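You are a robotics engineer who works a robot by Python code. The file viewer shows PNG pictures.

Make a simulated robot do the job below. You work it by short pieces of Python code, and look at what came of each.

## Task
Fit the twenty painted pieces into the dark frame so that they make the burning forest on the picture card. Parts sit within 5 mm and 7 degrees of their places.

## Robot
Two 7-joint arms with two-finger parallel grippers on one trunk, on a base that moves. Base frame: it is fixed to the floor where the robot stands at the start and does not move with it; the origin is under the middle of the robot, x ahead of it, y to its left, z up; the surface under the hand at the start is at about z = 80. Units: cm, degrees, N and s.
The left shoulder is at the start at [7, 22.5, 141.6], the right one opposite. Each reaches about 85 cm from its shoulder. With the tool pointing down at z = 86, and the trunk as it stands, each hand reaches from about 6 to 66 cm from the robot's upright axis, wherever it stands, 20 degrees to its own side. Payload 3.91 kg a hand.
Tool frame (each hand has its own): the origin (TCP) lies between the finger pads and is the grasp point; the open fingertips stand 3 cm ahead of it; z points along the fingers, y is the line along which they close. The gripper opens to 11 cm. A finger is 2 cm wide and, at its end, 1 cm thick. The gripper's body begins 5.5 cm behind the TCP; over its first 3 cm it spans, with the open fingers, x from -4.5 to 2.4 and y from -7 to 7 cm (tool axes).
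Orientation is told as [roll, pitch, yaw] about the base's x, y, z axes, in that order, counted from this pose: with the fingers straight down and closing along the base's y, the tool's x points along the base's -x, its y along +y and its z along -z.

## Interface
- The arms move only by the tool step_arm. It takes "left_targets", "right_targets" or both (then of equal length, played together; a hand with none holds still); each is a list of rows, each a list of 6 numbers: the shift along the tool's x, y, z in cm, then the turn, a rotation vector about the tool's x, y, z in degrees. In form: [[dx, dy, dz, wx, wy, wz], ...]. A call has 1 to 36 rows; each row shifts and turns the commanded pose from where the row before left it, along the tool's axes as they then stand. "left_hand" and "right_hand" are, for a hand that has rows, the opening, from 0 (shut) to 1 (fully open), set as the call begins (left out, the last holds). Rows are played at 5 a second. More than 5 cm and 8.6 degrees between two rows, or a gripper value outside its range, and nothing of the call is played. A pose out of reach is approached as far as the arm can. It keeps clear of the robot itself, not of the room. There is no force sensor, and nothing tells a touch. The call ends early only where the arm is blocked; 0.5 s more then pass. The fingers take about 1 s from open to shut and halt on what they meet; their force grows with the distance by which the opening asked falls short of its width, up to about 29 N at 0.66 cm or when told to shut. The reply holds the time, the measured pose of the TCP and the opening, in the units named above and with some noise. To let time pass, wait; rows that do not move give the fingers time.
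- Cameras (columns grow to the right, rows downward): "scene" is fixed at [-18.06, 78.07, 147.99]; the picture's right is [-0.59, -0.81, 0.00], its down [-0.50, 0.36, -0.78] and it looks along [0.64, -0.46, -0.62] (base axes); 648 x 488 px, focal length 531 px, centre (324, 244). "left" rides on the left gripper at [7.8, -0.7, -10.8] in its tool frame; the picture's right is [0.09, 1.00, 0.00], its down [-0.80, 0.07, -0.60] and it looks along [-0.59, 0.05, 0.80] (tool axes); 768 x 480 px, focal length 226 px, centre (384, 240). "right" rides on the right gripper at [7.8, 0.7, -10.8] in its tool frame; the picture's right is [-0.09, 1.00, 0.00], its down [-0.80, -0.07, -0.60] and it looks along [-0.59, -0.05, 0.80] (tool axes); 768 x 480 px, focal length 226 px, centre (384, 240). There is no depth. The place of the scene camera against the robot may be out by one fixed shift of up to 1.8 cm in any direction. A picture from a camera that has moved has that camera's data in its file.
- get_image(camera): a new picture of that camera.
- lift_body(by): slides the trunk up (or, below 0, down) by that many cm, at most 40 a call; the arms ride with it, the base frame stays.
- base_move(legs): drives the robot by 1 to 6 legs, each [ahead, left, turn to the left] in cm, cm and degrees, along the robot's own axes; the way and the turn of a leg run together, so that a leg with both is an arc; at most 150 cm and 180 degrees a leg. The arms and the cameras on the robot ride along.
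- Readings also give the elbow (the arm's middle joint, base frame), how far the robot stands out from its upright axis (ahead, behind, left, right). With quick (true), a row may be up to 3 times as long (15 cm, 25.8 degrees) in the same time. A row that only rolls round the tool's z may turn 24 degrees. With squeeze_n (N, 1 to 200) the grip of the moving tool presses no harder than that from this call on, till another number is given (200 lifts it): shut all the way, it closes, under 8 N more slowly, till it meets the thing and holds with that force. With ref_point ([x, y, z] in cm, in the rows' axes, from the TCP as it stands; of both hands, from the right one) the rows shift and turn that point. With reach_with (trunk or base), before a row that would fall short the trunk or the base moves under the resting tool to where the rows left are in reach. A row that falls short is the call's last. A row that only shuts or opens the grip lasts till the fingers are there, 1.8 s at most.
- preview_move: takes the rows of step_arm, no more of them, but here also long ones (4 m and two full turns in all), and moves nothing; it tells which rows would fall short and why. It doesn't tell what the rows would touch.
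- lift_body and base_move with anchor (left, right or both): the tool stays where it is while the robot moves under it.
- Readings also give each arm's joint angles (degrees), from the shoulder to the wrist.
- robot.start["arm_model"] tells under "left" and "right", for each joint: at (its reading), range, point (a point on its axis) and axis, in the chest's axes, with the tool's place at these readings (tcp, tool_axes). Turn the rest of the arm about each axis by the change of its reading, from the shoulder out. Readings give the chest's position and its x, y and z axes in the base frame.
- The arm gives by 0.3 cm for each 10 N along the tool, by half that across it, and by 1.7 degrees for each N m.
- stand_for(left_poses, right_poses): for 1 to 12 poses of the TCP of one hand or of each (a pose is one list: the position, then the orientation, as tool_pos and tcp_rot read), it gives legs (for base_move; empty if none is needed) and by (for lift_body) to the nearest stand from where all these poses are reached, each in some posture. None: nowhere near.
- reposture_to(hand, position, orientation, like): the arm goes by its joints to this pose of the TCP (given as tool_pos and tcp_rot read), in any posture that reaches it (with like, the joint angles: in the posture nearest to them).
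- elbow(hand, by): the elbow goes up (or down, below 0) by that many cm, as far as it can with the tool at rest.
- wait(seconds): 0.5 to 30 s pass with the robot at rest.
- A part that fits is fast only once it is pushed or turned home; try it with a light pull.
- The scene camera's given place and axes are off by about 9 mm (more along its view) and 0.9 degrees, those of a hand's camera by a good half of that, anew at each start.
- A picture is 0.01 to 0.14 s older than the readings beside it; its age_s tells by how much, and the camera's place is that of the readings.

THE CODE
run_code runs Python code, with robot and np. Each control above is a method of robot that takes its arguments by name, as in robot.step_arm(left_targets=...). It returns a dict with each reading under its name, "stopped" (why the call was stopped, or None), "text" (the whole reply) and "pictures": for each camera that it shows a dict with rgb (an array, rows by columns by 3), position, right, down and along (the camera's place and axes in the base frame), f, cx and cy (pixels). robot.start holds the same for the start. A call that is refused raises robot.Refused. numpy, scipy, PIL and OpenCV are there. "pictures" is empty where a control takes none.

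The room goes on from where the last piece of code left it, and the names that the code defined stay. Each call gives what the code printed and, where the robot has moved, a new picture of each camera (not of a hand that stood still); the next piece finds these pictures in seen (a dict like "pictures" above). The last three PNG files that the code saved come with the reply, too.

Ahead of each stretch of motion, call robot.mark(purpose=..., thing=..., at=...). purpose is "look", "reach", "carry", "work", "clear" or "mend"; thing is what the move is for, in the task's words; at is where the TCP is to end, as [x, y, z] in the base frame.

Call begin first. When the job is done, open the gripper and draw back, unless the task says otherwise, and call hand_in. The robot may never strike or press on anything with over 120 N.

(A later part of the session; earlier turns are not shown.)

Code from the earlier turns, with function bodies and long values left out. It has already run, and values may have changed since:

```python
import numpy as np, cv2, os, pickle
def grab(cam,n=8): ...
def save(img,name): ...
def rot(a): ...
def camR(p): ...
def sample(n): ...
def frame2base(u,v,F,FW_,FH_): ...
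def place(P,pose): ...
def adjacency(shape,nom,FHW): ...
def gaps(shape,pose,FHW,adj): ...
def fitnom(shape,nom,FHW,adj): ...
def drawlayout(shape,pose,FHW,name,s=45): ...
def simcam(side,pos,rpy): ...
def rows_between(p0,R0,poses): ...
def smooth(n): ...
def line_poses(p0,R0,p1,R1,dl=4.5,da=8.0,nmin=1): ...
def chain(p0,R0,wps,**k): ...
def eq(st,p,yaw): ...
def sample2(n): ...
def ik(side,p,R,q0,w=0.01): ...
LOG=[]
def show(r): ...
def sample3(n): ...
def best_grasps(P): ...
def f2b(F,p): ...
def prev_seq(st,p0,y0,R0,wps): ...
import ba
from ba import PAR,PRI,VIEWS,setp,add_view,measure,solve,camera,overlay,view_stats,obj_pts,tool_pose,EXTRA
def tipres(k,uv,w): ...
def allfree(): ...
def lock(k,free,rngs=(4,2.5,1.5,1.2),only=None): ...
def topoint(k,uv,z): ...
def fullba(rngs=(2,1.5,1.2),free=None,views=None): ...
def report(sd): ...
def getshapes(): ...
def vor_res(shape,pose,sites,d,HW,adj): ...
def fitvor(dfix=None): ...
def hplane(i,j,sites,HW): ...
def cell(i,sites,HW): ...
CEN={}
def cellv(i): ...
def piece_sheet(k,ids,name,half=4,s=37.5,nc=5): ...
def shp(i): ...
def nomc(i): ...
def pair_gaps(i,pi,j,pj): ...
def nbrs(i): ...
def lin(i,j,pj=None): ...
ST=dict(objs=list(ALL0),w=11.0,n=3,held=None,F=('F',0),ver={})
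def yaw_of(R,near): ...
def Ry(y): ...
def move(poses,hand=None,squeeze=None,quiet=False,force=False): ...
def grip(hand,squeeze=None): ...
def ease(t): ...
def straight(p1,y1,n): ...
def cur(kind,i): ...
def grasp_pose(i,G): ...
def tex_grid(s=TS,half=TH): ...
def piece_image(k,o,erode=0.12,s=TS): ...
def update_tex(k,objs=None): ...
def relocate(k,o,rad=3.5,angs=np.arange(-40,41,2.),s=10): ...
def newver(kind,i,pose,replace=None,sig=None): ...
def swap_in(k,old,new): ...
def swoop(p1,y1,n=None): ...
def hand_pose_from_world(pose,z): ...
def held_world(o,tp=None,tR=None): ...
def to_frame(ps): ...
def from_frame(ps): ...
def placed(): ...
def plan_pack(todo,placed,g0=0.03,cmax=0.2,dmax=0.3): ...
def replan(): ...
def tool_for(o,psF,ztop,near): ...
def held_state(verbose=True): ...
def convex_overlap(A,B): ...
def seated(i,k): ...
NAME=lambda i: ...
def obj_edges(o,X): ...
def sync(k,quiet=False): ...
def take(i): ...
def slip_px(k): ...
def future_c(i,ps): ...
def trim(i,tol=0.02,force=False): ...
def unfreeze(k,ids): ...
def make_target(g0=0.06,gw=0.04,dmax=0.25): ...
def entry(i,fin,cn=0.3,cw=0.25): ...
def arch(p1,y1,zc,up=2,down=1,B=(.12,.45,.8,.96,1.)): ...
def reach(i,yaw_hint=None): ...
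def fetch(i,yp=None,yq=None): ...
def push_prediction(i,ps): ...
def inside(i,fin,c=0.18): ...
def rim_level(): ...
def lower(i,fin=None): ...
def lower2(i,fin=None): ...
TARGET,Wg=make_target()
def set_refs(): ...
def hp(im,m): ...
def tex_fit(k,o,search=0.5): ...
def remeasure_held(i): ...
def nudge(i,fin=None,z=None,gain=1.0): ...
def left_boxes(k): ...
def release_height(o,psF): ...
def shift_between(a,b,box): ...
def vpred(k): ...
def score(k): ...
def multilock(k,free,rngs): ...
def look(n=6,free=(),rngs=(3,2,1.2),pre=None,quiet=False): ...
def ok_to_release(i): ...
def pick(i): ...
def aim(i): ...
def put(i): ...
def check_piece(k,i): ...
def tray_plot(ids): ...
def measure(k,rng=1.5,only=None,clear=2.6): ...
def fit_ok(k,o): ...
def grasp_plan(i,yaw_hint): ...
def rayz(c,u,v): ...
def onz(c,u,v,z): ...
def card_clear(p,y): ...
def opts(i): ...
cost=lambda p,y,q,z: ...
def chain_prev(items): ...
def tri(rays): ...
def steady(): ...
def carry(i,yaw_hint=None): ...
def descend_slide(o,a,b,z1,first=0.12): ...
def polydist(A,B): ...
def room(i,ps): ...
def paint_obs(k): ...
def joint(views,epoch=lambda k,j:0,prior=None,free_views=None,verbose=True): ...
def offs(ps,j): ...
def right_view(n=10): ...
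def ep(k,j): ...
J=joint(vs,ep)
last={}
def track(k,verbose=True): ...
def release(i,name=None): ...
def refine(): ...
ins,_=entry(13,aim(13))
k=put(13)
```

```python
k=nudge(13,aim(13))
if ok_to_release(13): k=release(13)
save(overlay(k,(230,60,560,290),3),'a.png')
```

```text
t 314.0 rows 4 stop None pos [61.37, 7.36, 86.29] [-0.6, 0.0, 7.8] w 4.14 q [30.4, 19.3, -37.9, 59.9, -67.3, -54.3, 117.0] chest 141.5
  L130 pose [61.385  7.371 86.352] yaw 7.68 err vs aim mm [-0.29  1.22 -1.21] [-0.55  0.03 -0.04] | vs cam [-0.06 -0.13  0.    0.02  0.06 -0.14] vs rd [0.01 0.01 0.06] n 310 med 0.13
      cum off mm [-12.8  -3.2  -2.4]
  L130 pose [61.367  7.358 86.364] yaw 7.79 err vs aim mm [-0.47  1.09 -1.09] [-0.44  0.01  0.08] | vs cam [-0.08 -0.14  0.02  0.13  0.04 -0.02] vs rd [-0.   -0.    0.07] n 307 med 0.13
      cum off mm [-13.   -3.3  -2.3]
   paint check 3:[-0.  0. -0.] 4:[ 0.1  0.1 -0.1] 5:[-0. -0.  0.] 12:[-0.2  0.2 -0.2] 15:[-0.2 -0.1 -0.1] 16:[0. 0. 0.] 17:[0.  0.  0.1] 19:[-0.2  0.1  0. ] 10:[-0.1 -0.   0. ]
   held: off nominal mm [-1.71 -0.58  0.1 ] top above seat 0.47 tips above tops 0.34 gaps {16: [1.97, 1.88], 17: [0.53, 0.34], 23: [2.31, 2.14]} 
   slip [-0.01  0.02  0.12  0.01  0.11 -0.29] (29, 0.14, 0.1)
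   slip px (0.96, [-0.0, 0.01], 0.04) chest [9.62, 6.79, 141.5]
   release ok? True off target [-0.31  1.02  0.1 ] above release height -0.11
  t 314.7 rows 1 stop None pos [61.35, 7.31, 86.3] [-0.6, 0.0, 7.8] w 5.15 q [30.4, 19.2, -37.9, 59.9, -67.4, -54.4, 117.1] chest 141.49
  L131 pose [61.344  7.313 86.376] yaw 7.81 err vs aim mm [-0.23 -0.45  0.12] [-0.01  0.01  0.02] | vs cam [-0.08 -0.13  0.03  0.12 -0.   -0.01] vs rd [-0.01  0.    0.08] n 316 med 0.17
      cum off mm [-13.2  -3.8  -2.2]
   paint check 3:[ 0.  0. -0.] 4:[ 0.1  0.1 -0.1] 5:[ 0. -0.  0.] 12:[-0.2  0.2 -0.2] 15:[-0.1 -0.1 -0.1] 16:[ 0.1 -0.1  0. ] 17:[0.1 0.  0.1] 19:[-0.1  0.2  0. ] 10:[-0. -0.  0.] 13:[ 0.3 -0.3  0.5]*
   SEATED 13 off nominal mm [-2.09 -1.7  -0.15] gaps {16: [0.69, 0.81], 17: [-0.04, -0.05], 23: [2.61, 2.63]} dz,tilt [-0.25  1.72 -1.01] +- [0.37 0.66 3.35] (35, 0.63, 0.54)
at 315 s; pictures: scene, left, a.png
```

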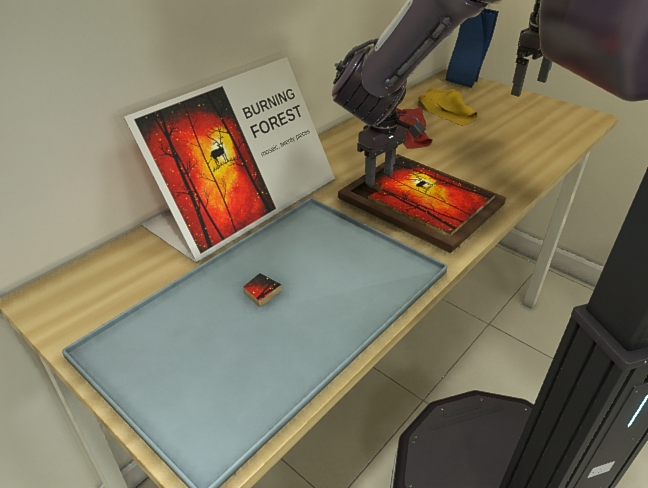

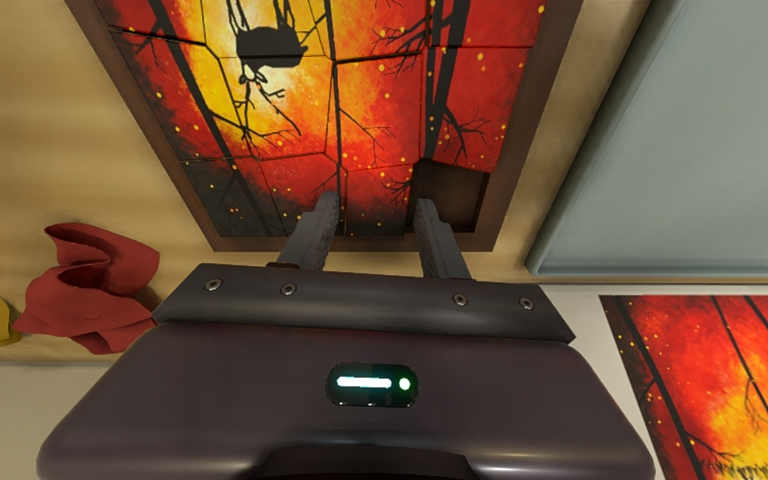

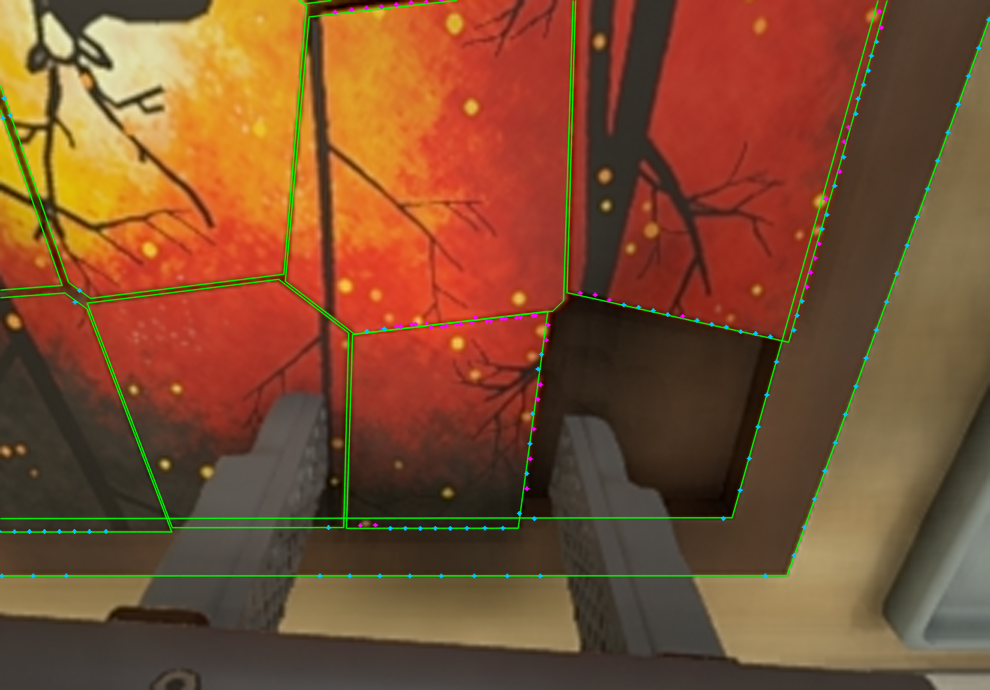

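```python
TARGET[7]=np.r_[CEN[7]+[-0.135,-0.11],0]; ins,_=entry(7,TARGET[7]); print(room(7,TARGET[7]),room(7,ins)); refine(); fetch(7)
```

```text
{17: 0.7, 19: 2.1, 13: 1.6, 20: 1.9, 23: 1.9} {17: 3.0, 19: 3.3, 13: 3.4, 20: 0.2, 23: 0.3}
  t 318.5 rows 16 stop None pos [46.46, 47.61, 86.44] [-0.1, 0.3, -72.8] w 6.64 q [-15.7, 84.4, -41.6, 92.7, -32.9, -8.0, 35.1] chest 141.49
  L132 pose [46.703 47.739 86.519] yaw -72.92 err vs aim mm [2.51 0.58 0.49] [ 0.63  0.38 -0.16] | vs cam [-0.07  0.15  0.03  0.27  0.2  -0.16] vs rd [0.24 0.13 0.08] n 61 med 0.07
      cum off mm [-10.7  -3.2  -1.7]
   piece 7 edges fit [ 0. -0.  0.] (61, 0.07, 0.1)
  t 319.6 rows 4 stop None pos [46.26, 47.5, 84.74] [0.0, -0.6, -72.8] w 6.64 q [-15.3, 81.0, -42.0, 89.7, -32.0, -8.1, 32.5] chest 141.49
  L133 pose [46.379 47.549 84.723] yaw -72.72 err vs aim mm [-0.75 -1.31 -1.42] [-0.43 -0.23  0.04] | vs cam [ 0.04  0.14 -0.1   0.07  0.04  0.05] vs rd [ 0.12  0.05 -0.02] n 67 med 0.13
      cum off mm [-11.5  -4.5  -3.2]
   trim mm [0.75 1.31 1.42] -0.04
  t 321.3 rows 1 stop None pos [46.26, 47.5, 84.76] [-0.3, -0.6, -72.9] w 5.12 q [-15.1, 80.9, -41.9, 89.5, -32.5, -7.7, 32.4] chest 141.49
  L134 pose [46.271 47.508 84.728] yaw -72.79 err vs aim mm [-1.08 -0.41  0.05] [-0.02  0.33 -0.08] | vs cam [-0.03  0.11 -0.1   0.18 -0.01 -0.06] vs rd [ 0.01  0.01 -0.03] n 50 med 0.07
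      cum off mm [-12.6  -4.9  -3.1]
      starts [42, 42, 37, 42, 37]
   gripped: w 5.12 (plan 5.18) true depth 0.72 shift [-0.2  -0.1  -0.61] (50, 0.07, 0.0)
  t 325.7 rows 20 stop None pos [60.27, 12.24, 87.99] [-0.1, -0.2, 12.6] w 5.12 q [26.7, 27.0, -36.0, 70.1, -74.7, -52.4, 128.3] chest 141.53
  L135 pose [60.389 12.123 88.222] yaw 12.54 err vs aim mm [-0.61  0.02  2.99] [ 0.12 -0.17  0.32] | vs cam [-0.04 -0.09  0.02  0.12 -0.09 -0.13] vs rd [ 0.12 -0.12  0.23] n 230 med 0.09
      cum off mm [-13.2  -4.9  -0.2]
   held: off nominal mm [-0.79  0.7   0.4 ] top above seat 2.58 tips above tops 2.20 gaps {13: [4.07, 2.55], 17: [2.53, 2.63], 19: [2.63, 2.32], 20: [0.2, -0.1], 23: [1.57, 1.18]} 
   slip [-0.01 -0.04  0.08 -0.   -0.03  0.02] (47, 0.06, 0.02)
   slip px (0.96, [-0.01, -0.07], 0.14) chest [9.69, 6.86, 141.53]
at 326 s; pictures: scene, left, a.png, b.png
```

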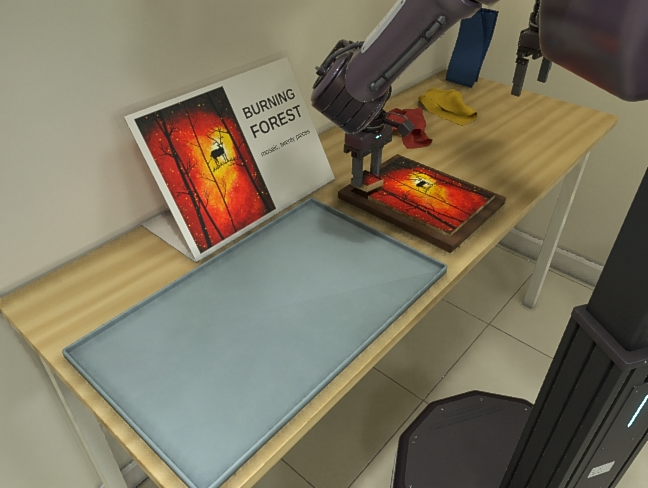

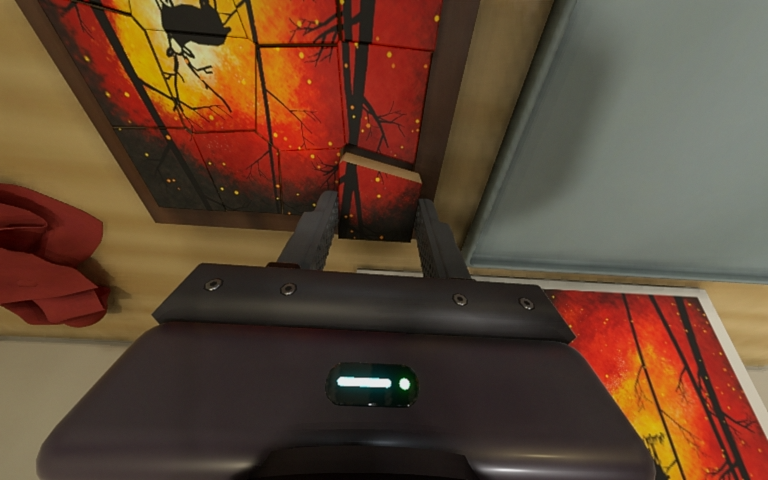

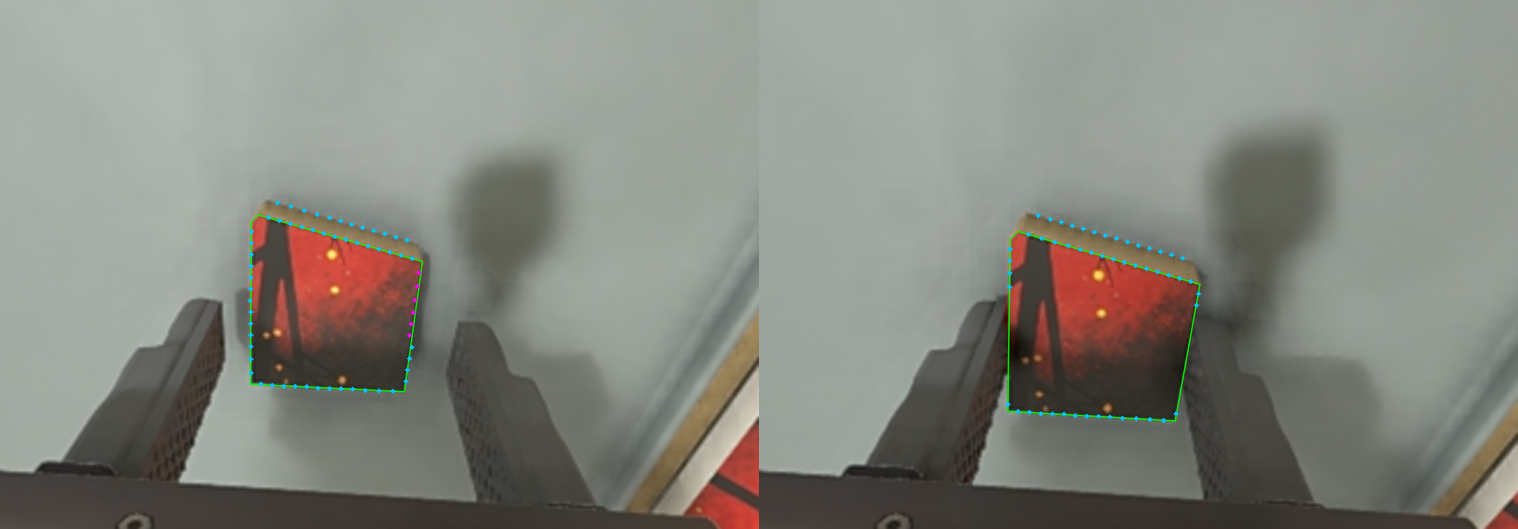

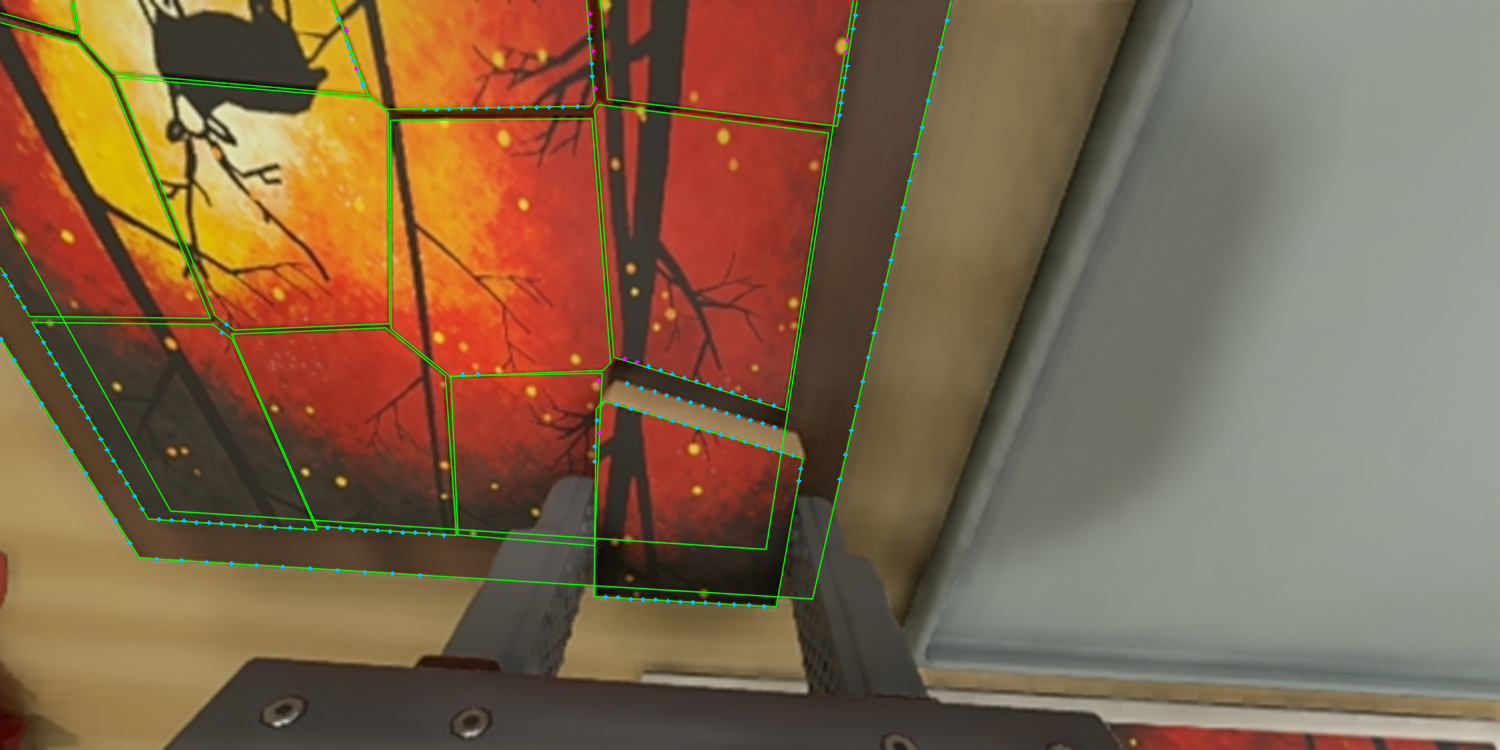

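```python
print(LOG[-1]['left_elbow'])
ST['loose']=[]; track(ST['k']); held_state(); ins,_=entry(7,aim(7)); print(room(7,ins),room(7,inside(7,aim(7))),room(7,aim(7)))
k=put(7); save(overlay(k,(230,60,560,290),3),'a.png'); print(aim(7)-TARGET[7],ST['zr']-PAR['zfr'][0])
```

```text
[39.8, 34.01, 117.81]
  L135 pose [60.377 12.151 88.194] yaw 12.63 err vs aim mm [-0.73  0.29  2.71] [ 0.   -0.15  0.42] | vs cam [-0.06 -0.06 -0.01 -0.   -0.07 -0.03] vs rd [ 0.11 -0.09  0.2 ] n 218 med 0.08
      cum off mm [-13.3  -4.6  -0.4]
   paint check 3:[-0.  0.  0.] 4:[-0.  0.  0.] 5:[-0.1 -0.1  0.1] 12:[-0.   0.3 -0.2]* 15:[-0.1 -0.1 -0.1] 16:[ 0.  -0.1  0. ] 17:[0.2 0.1 0.1] 19:[ 0.  -0.1  0. ] 13:[-0.  -0.2  0.2]
   held: off nominal mm [-0.86  0.95  0.5 ] top above seat 2.56 tips above tops 2.17 gaps {13: [4.35, 2.75], 17: [2.65, 2.75], 19: [2.55, 2.17], 20: [-0.01, -0.38], 23: [1.69, 1.21]} 
   slip [-0.01 -0.04  0.08 -0.   -0.03  0.02] (48, 0.06, 0.02)
{17: 3.1, 19: 3.0, 13: 3.0, 20: -0.1, 23: 0.7} {17: 0.9, 19: 2.3, 13: 0.9, 20: 1.9, 23: 1.9} {17: 0.9, 19: 2.3, 13: 0.9, 20: 1.9, 23: 1.9}
   plan: entry [1.2 2.  0. ] wall -0.1 two-stage drop 0.84 rim level 0.78
  t 327.6 rows 9 stop None pos [60.6, 12.01, 86.48] [0.0, -0.2, 12.1] w 5.12 q [26.9, 26.3, -37.5, 67.2, -70.5, -51.6, 124.4] chest 141.53
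  L136 pose [60.547 11.932 86.661] yaw 11.99 err vs aim mm [ 1.62 -0.08 -0.38] [-0.04 -0.06 -0.15] | vs cam [-0.12 -0.06  0.05  0.1  -0.   -0.21] vs rd [-0.05 -0.08  0.18] n 298 med 0.11
      cum off mm [-11.7  -4.7  -0.8]
      starts [247, 251, 246, 248, 147]
  L136 pose [60.515 11.941 86.663] yaw 12.10 err vs aim mm [ 1.3   0.01 -0.35] [-0.05 -0.1  -0.04] | vs cam [-0.15 -0.06  0.05  0.09 -0.04 -0.1 ] vs rd [-0.09 -0.07  0.18] n 294 med 0.11
      cum off mm [-12.   -4.6  -0.8]
   paint check 3:[-0.1  0.  -0. ] 4:[0.  0.1 0. ] 5:[-0.1 -0.1  0.1] 15:[-0.1 -0.1 -0.1] 16:[ 0. -0.  0.] 17:[0.2 0.1 0.1] 19:[ 0.  -0.1  0. ] 13:[-0.  -0.1  0.2]
   held: off nominal mm [ 0.07 -1.06 -0.13] top above seat 1.03 tips above tops 0.64 gaps {13: [2.13, 1.13], 17: [1.9, 2.02], 19: [3.59, 3.74], 20: [1.76, 1.9], 23: [0.47, 0.57]} 
   slip [-0.   -0.   -0.01 -0.   -0.08 -0.27] (50, 0.09, 0.08)
   slip px (0.97, [0.01, -0.02], 0.03) chest [9.69, 6.86, 141.53]
[0. 0. 0.] 0.8366883840224375
at 328 s; pictures: scene, left, a.png
```

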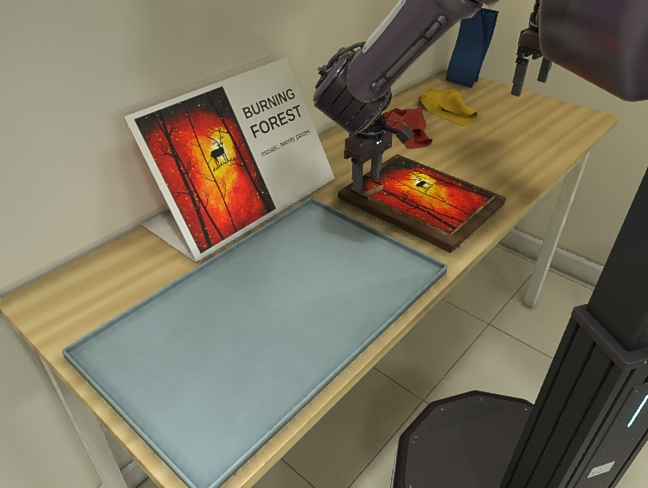

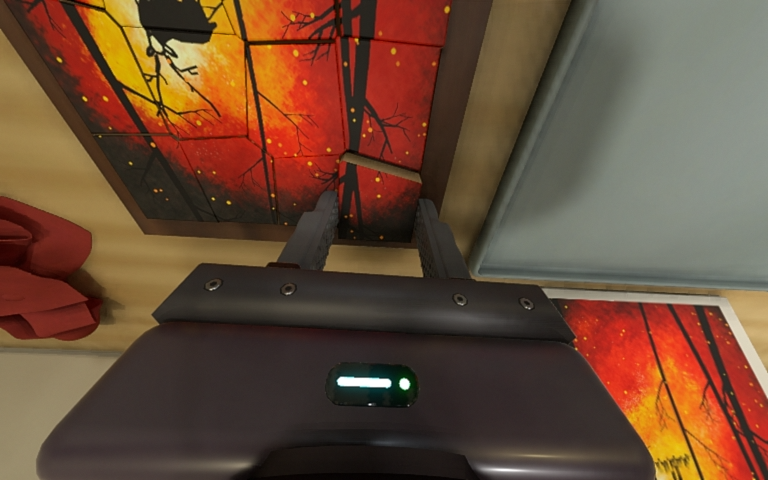

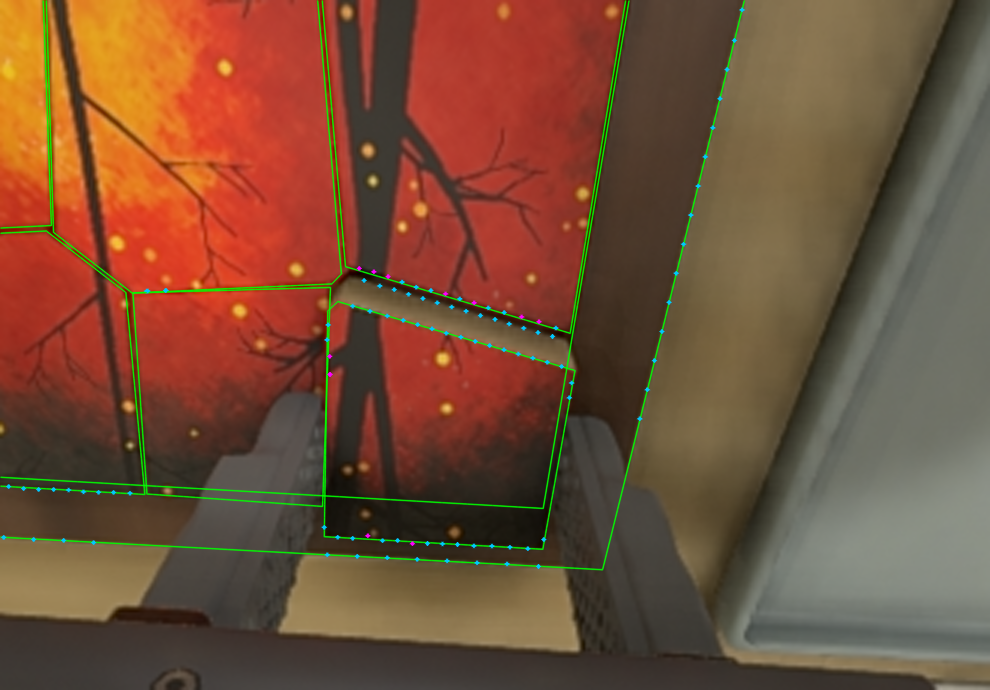

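```python
ST['zr']=PAR['zfr'][0]+0.81
k=nudge(7,np.r_[CEN[7]+[-0.16,-0.11],0]); ok=ok_to_release(7)
ps,z,g=held_state(False)
if ok and min(min(v) for j,v in g.items() if j>=20)>0.9: k=release(7)
save(overlay(k,(230,60,560,290),3),'a.png')
```

```text
t 328.5 rows 4 stop None pos [60.25, 12.08, 86.33] [0.0, -0.1, 12.1] w 5.12 q [26.6, 26.4, -37.6, 67.3, -70.1, -51.5, 124.1] chest 141.53
  L137 pose [60.34  11.987 86.459] yaw 12.07 err vs aim mm [-0.18  0.91  0.11] [-0.03 -0.11 -0.16] | vs cam [-0.09 -0.16  0.07  0.06 -0.04 -0.04] vs rd [ 0.09 -0.09  0.13] n 260 med 0.08
      cum off mm [-12.2  -3.7  -0.7]
      starts [241, 229, 242, 198, 239]
  L137 pose [60.338 11.989 86.457] yaw 12.09 err vs aim mm [-0.2   0.93  0.09] [-0.03 -0.09 -0.14] | vs cam [-0.09 -0.16  0.07  0.06 -0.02 -0.02] vs rd [ 0.09 -0.09  0.13] n 259 med 0.08
      cum off mm [-12.2  -3.7  -0.7]
   paint check 3:[-0.1  0.  -0. ] 4:[ 0.   0.1 -0. ] 5:[-0.1 -0.1  0.1] 15:[-0.1 -0.1 -0.1] 16:[ 0. -0.  0.] 17:[0.2 0.1 0.1] 19:[ 0.  -0.1  0. ] 13:[-0.  -0.2  0.2] 12:[ 0.   0.1 -0. ]
   held: off nominal mm [-1.57 -0.28 -0.08] top above seat 0.82 tips above tops 0.43 gaps {13: [2.8, 1.74], 17: [1.33, 1.45], 19: [1.84, 1.95], 20: [1.0, 1.09], 23: [2.13, 2.19]} 
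   slip [-0.   -0.01  0.04 -0.   -0.05 -0.38] (31, 0.07, 0.06)
   slip px (0.97, [-0.0, -0.02], 0.04) chest [9.69, 6.87, 141.53]
   release ok? True off target [-0.22  0.82 -0.08] above release height 0.01
  t 329.3 rows 1 stop None pos [60.22, 12.03, 86.33] [0.0, -0.1, 12.1] w 6.13 q [26.6, 26.3, -37.6, 67.3, -70.2, -51.5, 124.2] chest 141.53
      starts [231, 224, 223, 182, 231]
  L138 pose [60.318 11.945 86.466] yaw 12.09 err vs aim mm [-0.2  -0.43  0.08] [-0.01  0.06  0.  ] | vs cam [-0.09 -0.15  0.08  0.06 -0.02 -0.03] vs rd [ 0.1  -0.08  0.14] n 249 med 0.11
      cum off mm [-12.4  -4.1  -0.6]
   paint check 3:[-0.1  0.  -0. ] 4:[0.  0.1 0. ] 5:[-0.1 -0.1  0.1] 15:[-0.1 -0.1 -0.1] 16:[ 0. -0.  0.] 17:[0.2 0.1 0.1] 19:[ 0.  -0.1  0. ] 13:[-0.  -0.1  0.2] 12:[ 0.   0.1 -0.1] 7:[-0.5  0.5  0.1]*
   SEATED 7 off nominal mm [-2.19 -0.61 -0.32] gaps {13: [2.29, 1.47], 17: [0.68, 0.82], 19: [1.2, 1.51], 20: [1.25, 1.54], 23: [2.64, 2.92]} dz,tilt [-0.13  1.97 -3.15] +- [0.03 0.63 1.59] (33, 0.58, 0.39)
at 329 s; pictures: scene, left, a.png
```

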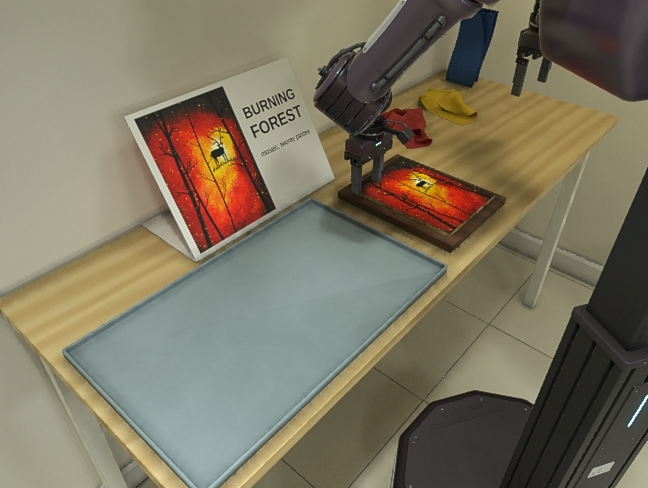

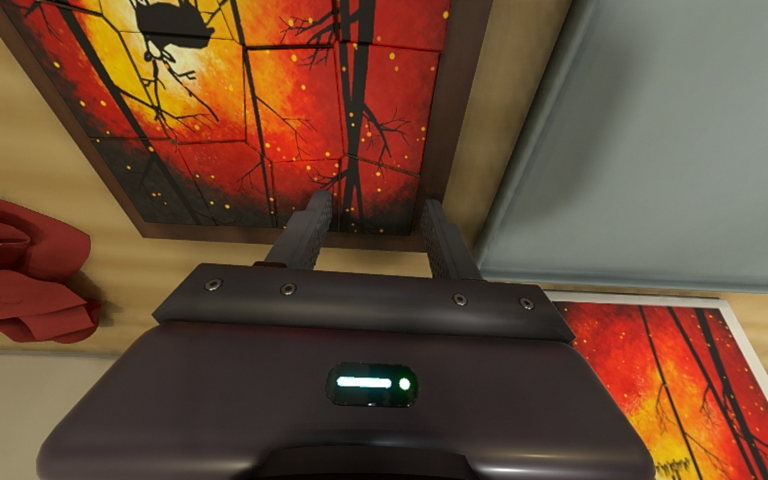

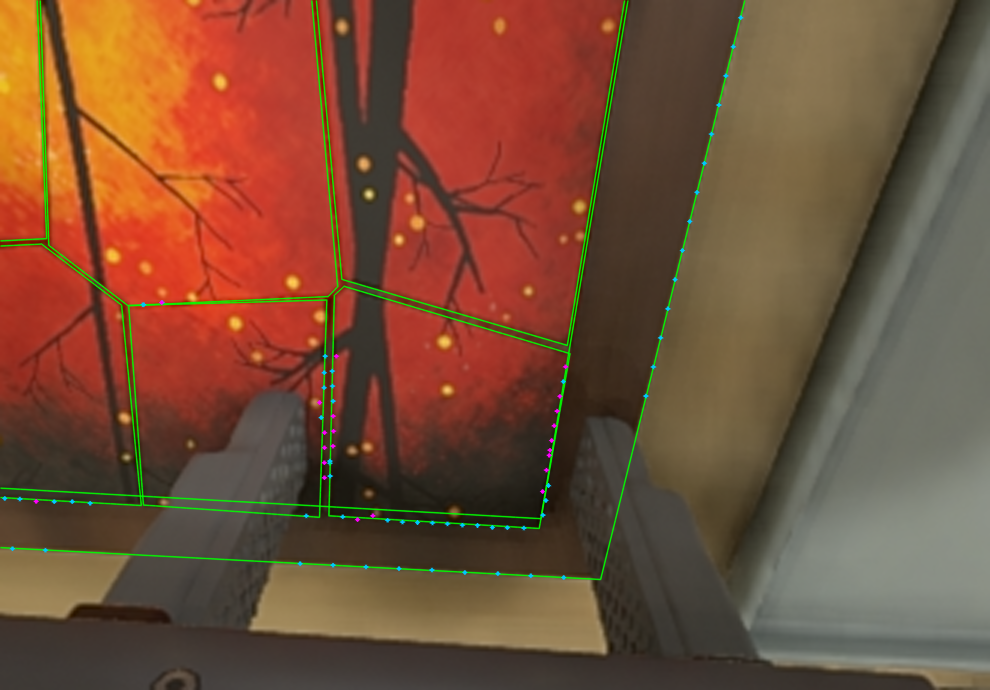

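```python
Fp=PAR[ST['F']]; tgt=np.r_[Fp[:2]+rot(Fp[2])@[-2.5,0.8],104.0]; p0=ST['p'].copy(); y0=ST['yaw']
n=10; ts=np.arange(1,n+1)/n
path=[(np.r_[p0[:2]+(tgt[:2]-p0[:2])*ease(max(0,(t-0.15)/0.85)),p0[2]+(tgt[2]-p0[2])*ease(t)],y0) for t in ts]
rows=rows_between(ST['p'],ST['R'],[(p,Ry(y)) for p,y in path]); t=robot.preview_move(left_targets=rows)['text']; print(tgt,t)
if 'every row is in reach' in t:
    robot.mark(purpose='clear',thing='the finished mosaic in the dark frame',at=[float(v) for v in tgt])
    move(path,hand=11)
```

```text
[ 49.34041538   2.87141314 104.        ] every row is in reach
  t 334.5 rows 10 stop None pos [49.27, 3.11, 103.75] [0.2, 0.1, 12.2] w 10.97 q [-2.9, -0.3, -22.0, 114.5, -3.7, -112.0, 55.4] chest 141.48
at 334 s; pictures: scene, left
```

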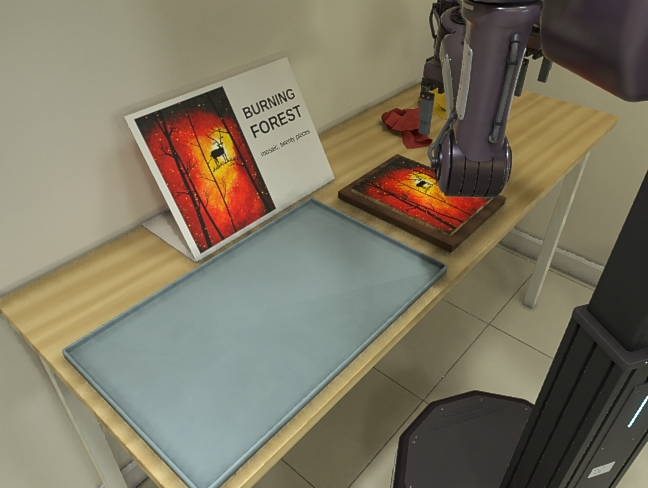

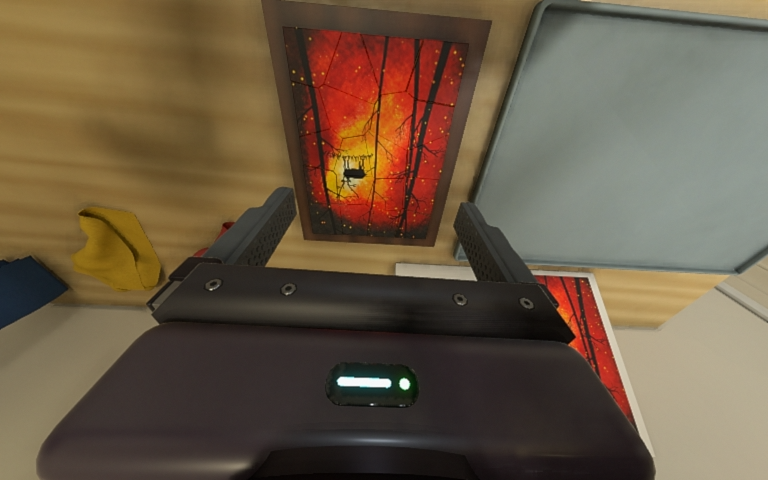

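```python
print('elbow',LOG[-1]['left_elbow'])
ST['loose']=[]; kf=look(n=12); track(kf); kr=right_view(12); paint_obs(kr); paint_obs(kf)
J=joint([kf,kr,'L138'])
rows_=[]
for j in range(20):
    if (j,0) in J:
        o_=offs(J[j,0],j); a=VIEWS[kf]['paint'].get(j); b=VIEWS[kr]['paint'].get(j)
        rows_.append((j,np.hypot(*o_[:2]),o_[2]))
        print(j,o_,'dist %.1f mm'%np.hypot(*o_[:2]),'ncc L %.2f'%a[3] if a else '-', 'R-L mm '+str(((b[2]-a[2])[:2]*10).round(1)) if a and b else '')
    else: print(j,'not measured',offs(PAR[cur('f',j)],j))
print('worst',max(r[1] for r in rows_),max(abs(r[2]) for r in rows_))
def top_view(k,s=22):
    xs=np.arange(15.5,-15.5,-1/s); ys=np.arange(12.2,-12.2,-1/s); Gx,Gy=np.meshgrid(xs,ys,indexing='ij')
    Wp=np.c_[place(np.c_[Gx.ravel(),Gy.ravel()],PAR[ST['F']]),np.full(Gx.size,PAR['zfr'][0])]; c=camera(k); uv=ba.proj(c,Wp).astype(np.float32).reshape(Gx.shape+(2,))
    return np.clip(cv2.remap(c['rgb'],uv[...,0],uv[...,1],cv2.INTER_CUBIC),0,255).astype(np.uint8)
A1=top_view(kf); sv=grab('scene',8)
Hm=cv2.getPerspectiveTransform(np.float32([[133,117],[222,85],[275,210],[202,252]]),np.float32([[54,55],[483,55],[483,627],[54,627]]))
card=cv2.warpPerspective(sv['rgb'].astype(np.uint8),Hm,(A1.shape[1],A1.shape[0]),flags=cv2.INTER_CUBIC)
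save(np.hstack([A1,card,top_view(kr)]),'a.png')
save(cv2.resize(VIEWS[kr]['rgb'][0:280,480:768].astype(np.uint8),None,fx=3.5,fy=3.5,interpolation=cv2.INTER_CUBIC),'b.png')
save(np.hstack([VIEWS['S0']['rgb'].astype(np.uint8),sv['rgb'].astype(np.uint8)]),'c.png')
```

```text
elbow [23.02, 25.04, 111.61]
  L139 pose [ 49.12    3.132 103.934] yaw 12.18 err vs aim mm [-2.2   2.6  -0.66] [-0.38 -0.01  0.09] | vs cam [-0.21  0.13 -0.11 -0.47 -0.12  0.03] vs rd [-0.15  0.02  0.18] n 273 med 0.23
      cum off mm [-14.6  -1.5  -1.3]
  L139 pose [ 49.195   2.899 103.946] yaw 12.17 err vs aim mm [-1.45  0.28 -0.54] [0.12 0.14 0.08] | vs cam [-0.13 -0.1  -0.09  0.03  0.04  0.02] vs rd [-0.07 -0.21  0.2 ] n 276 med 0.26
      cum off mm [-13.9  -3.8  -1.2]
   paint check 8:[ 0.   0.5 -0. ]* 0:[-0.1  0.   0. ] 1:[ 0.1  0.  -0.1] 2:[ 0.1  0.1 -0. ] 3:[0. 0. 0.] 4:[0.2 0.  0. ] 5:[0. 0. 0.] 6:[0.  0.1 0. ] 9:[ 0.1  0.2 -0. ] 11:[ 0.1 -0.   0.1] 14:[-0.1 -0.  -0.1] 15:[ 0.   0.1 -0. ] 16:[ 0.1 -0.   0. ] 17:[0.3 0.1 0. ] 18:[ 0.1  0.  -0. ] 19:[ 0.2 -0.1  0. ] 10:[ 0.3  0.2 -0. ]* 13:[ 0.  -0.1  0.1] 12:[0.2 0.  0. ] 7:[0. 0. 0.]
   L139 [-0.11 -0.09 -0.08  0.02  0.09  0.01] vs rd [-0.05 -0.2   0.21] 20
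   R140 [ 0.18 -0.06 -0.   -0.03  0.09  0.08] vs rd  12
   L138 [-0.05 -0.13  0.05 -0.02  0.03 -0.07] vs rd [ 0.14 -0.07  0.11] 10
0 [-1.3, -0.3, 0.2] dist 1.3 mm ncc L 0.79 R-L mm [ 0.  -0.1]
1 [0.3, -1.0, 0.2] dist 1.0 mm ncc L 0.92 R-L mm [0.2 0. ]
2 [-0.8, 0.1, 0.2] dist 0.8 mm ncc L 0.91 R-L mm [-0.1 -0.2]
3 [-0.7, -0.6, -0.1] dist 0.9 mm ncc L 0.69 R-L mm [-0.4 -0.5]
4 [-2.1, 0.4, 0.4] dist 2.1 mm ncc L 0.82 
5 [-1.1, -0.4, 0.1] dist 1.2 mm ncc L 0.76 R-L mm [-0.3 -0.2]
6 [-1.4, 0.4, 0.4] dist 1.5 mm ncc L 0.86 R-L mm [-0.2 -0.2]
7 [-1.9, -0.6, -0.3] dist 2.0 mm ncc L 0.68 
8 [-0.1, -0.3, 0.3] dist 0.3 mm ncc L 0.94 
9 [-0.3, -0.4, 0.1] dist 0.5 mm ncc L 0.94 R-L mm [ 0.1 -0.2]
10 [-1.2, -0.0, 0.1] dist 1.2 mm ncc L 0.83 R-L mm [-0.2 -0.2]
11 [-0.2, -1.4, 0.3] dist 1.4 mm ncc L 0.88 
12 [-1.7, -0.9, -0.0] dist 1.9 mm ncc L 0.84 R-L mm [ 0.1 -0.1]
13 [-1.9, -1.6, -0.0] dist 2.5 mm ncc L 0.63 
14 [-0.3, -1.0, -0.2] dist 1.0 mm ncc L 0.83 R-L mm [ 0.1 -0.1]
15 [-2.2, 0.1, -0.0] dist 2.2 mm ncc L 0.79 R-L mm [-0.2 -0.3]
16 [-2.0, -1.4, 0.0] dist 2.4 mm ncc L 0.59 
17 [-0.7, -0.8, 0.0] dist 1.1 mm ncc L 0.77 
18 [-0.4, -0.6, 0.0] dist 0.7 mm ncc L 0.86 R-L mm [ 0.1 -0. ]
19 [-2.1, -1.4, 0.1] dist 2.5 mm ncc L 0.71 
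worst 2.5238858928247927 0.4
at 334 s; pictures: a.png, b.png, c.png
```

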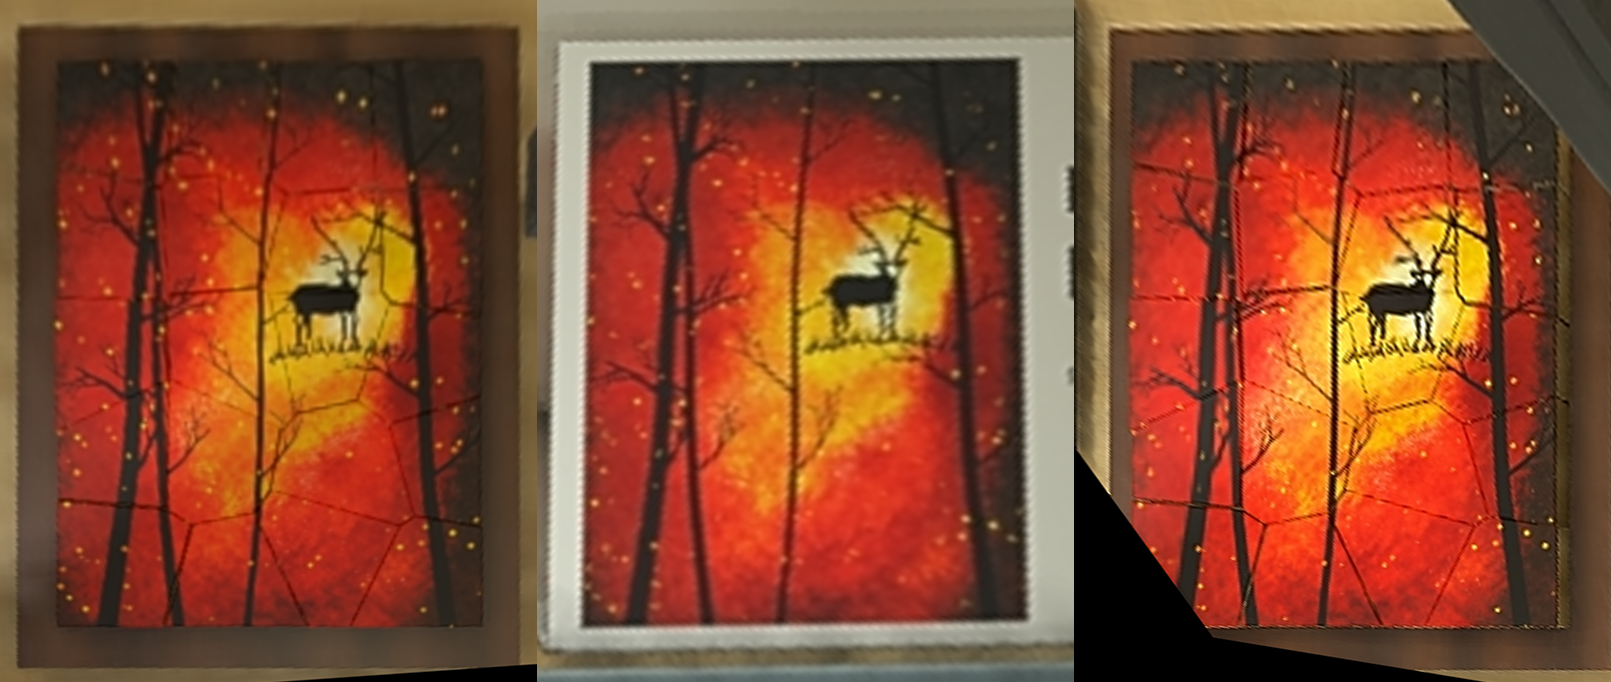

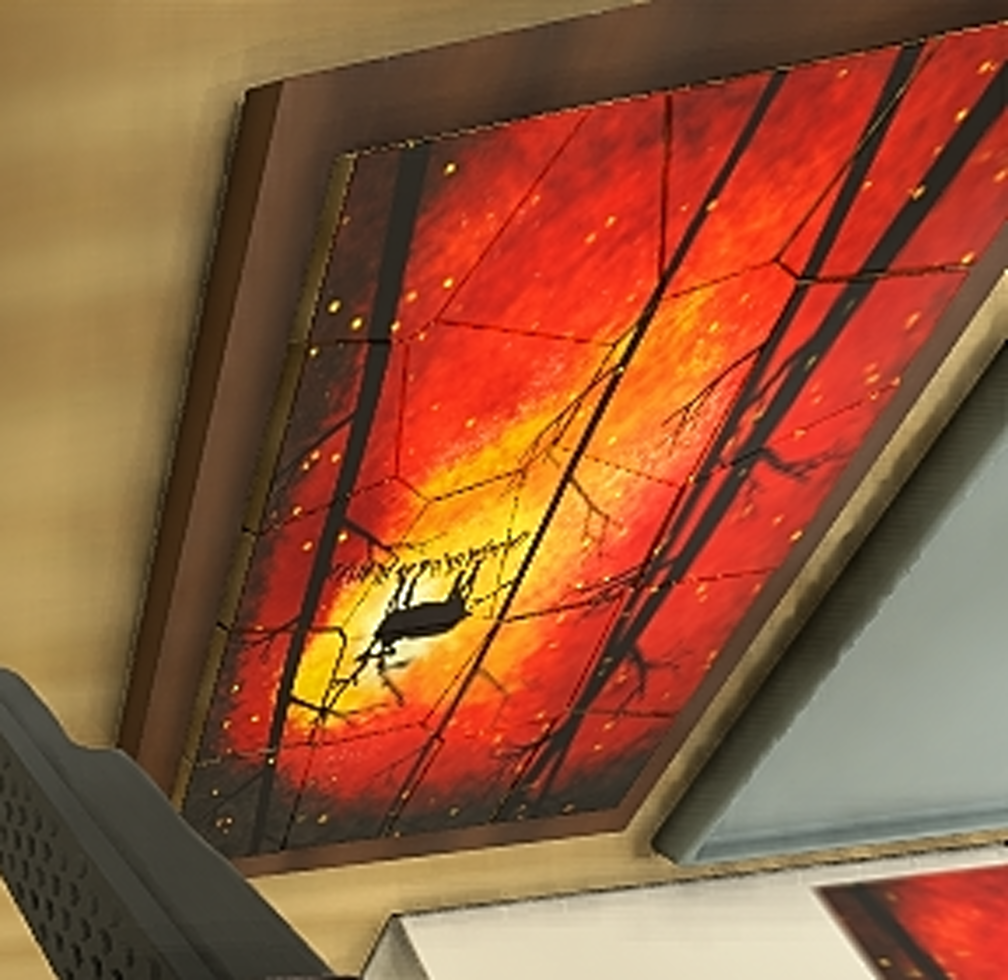

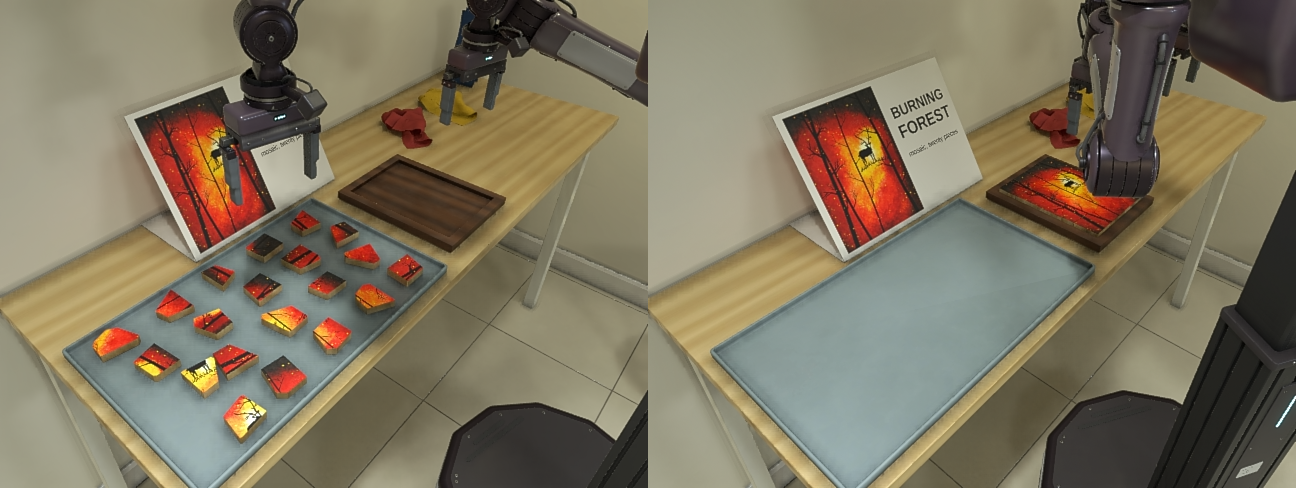

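Request:
hand_in()

```text
Handed in.
```

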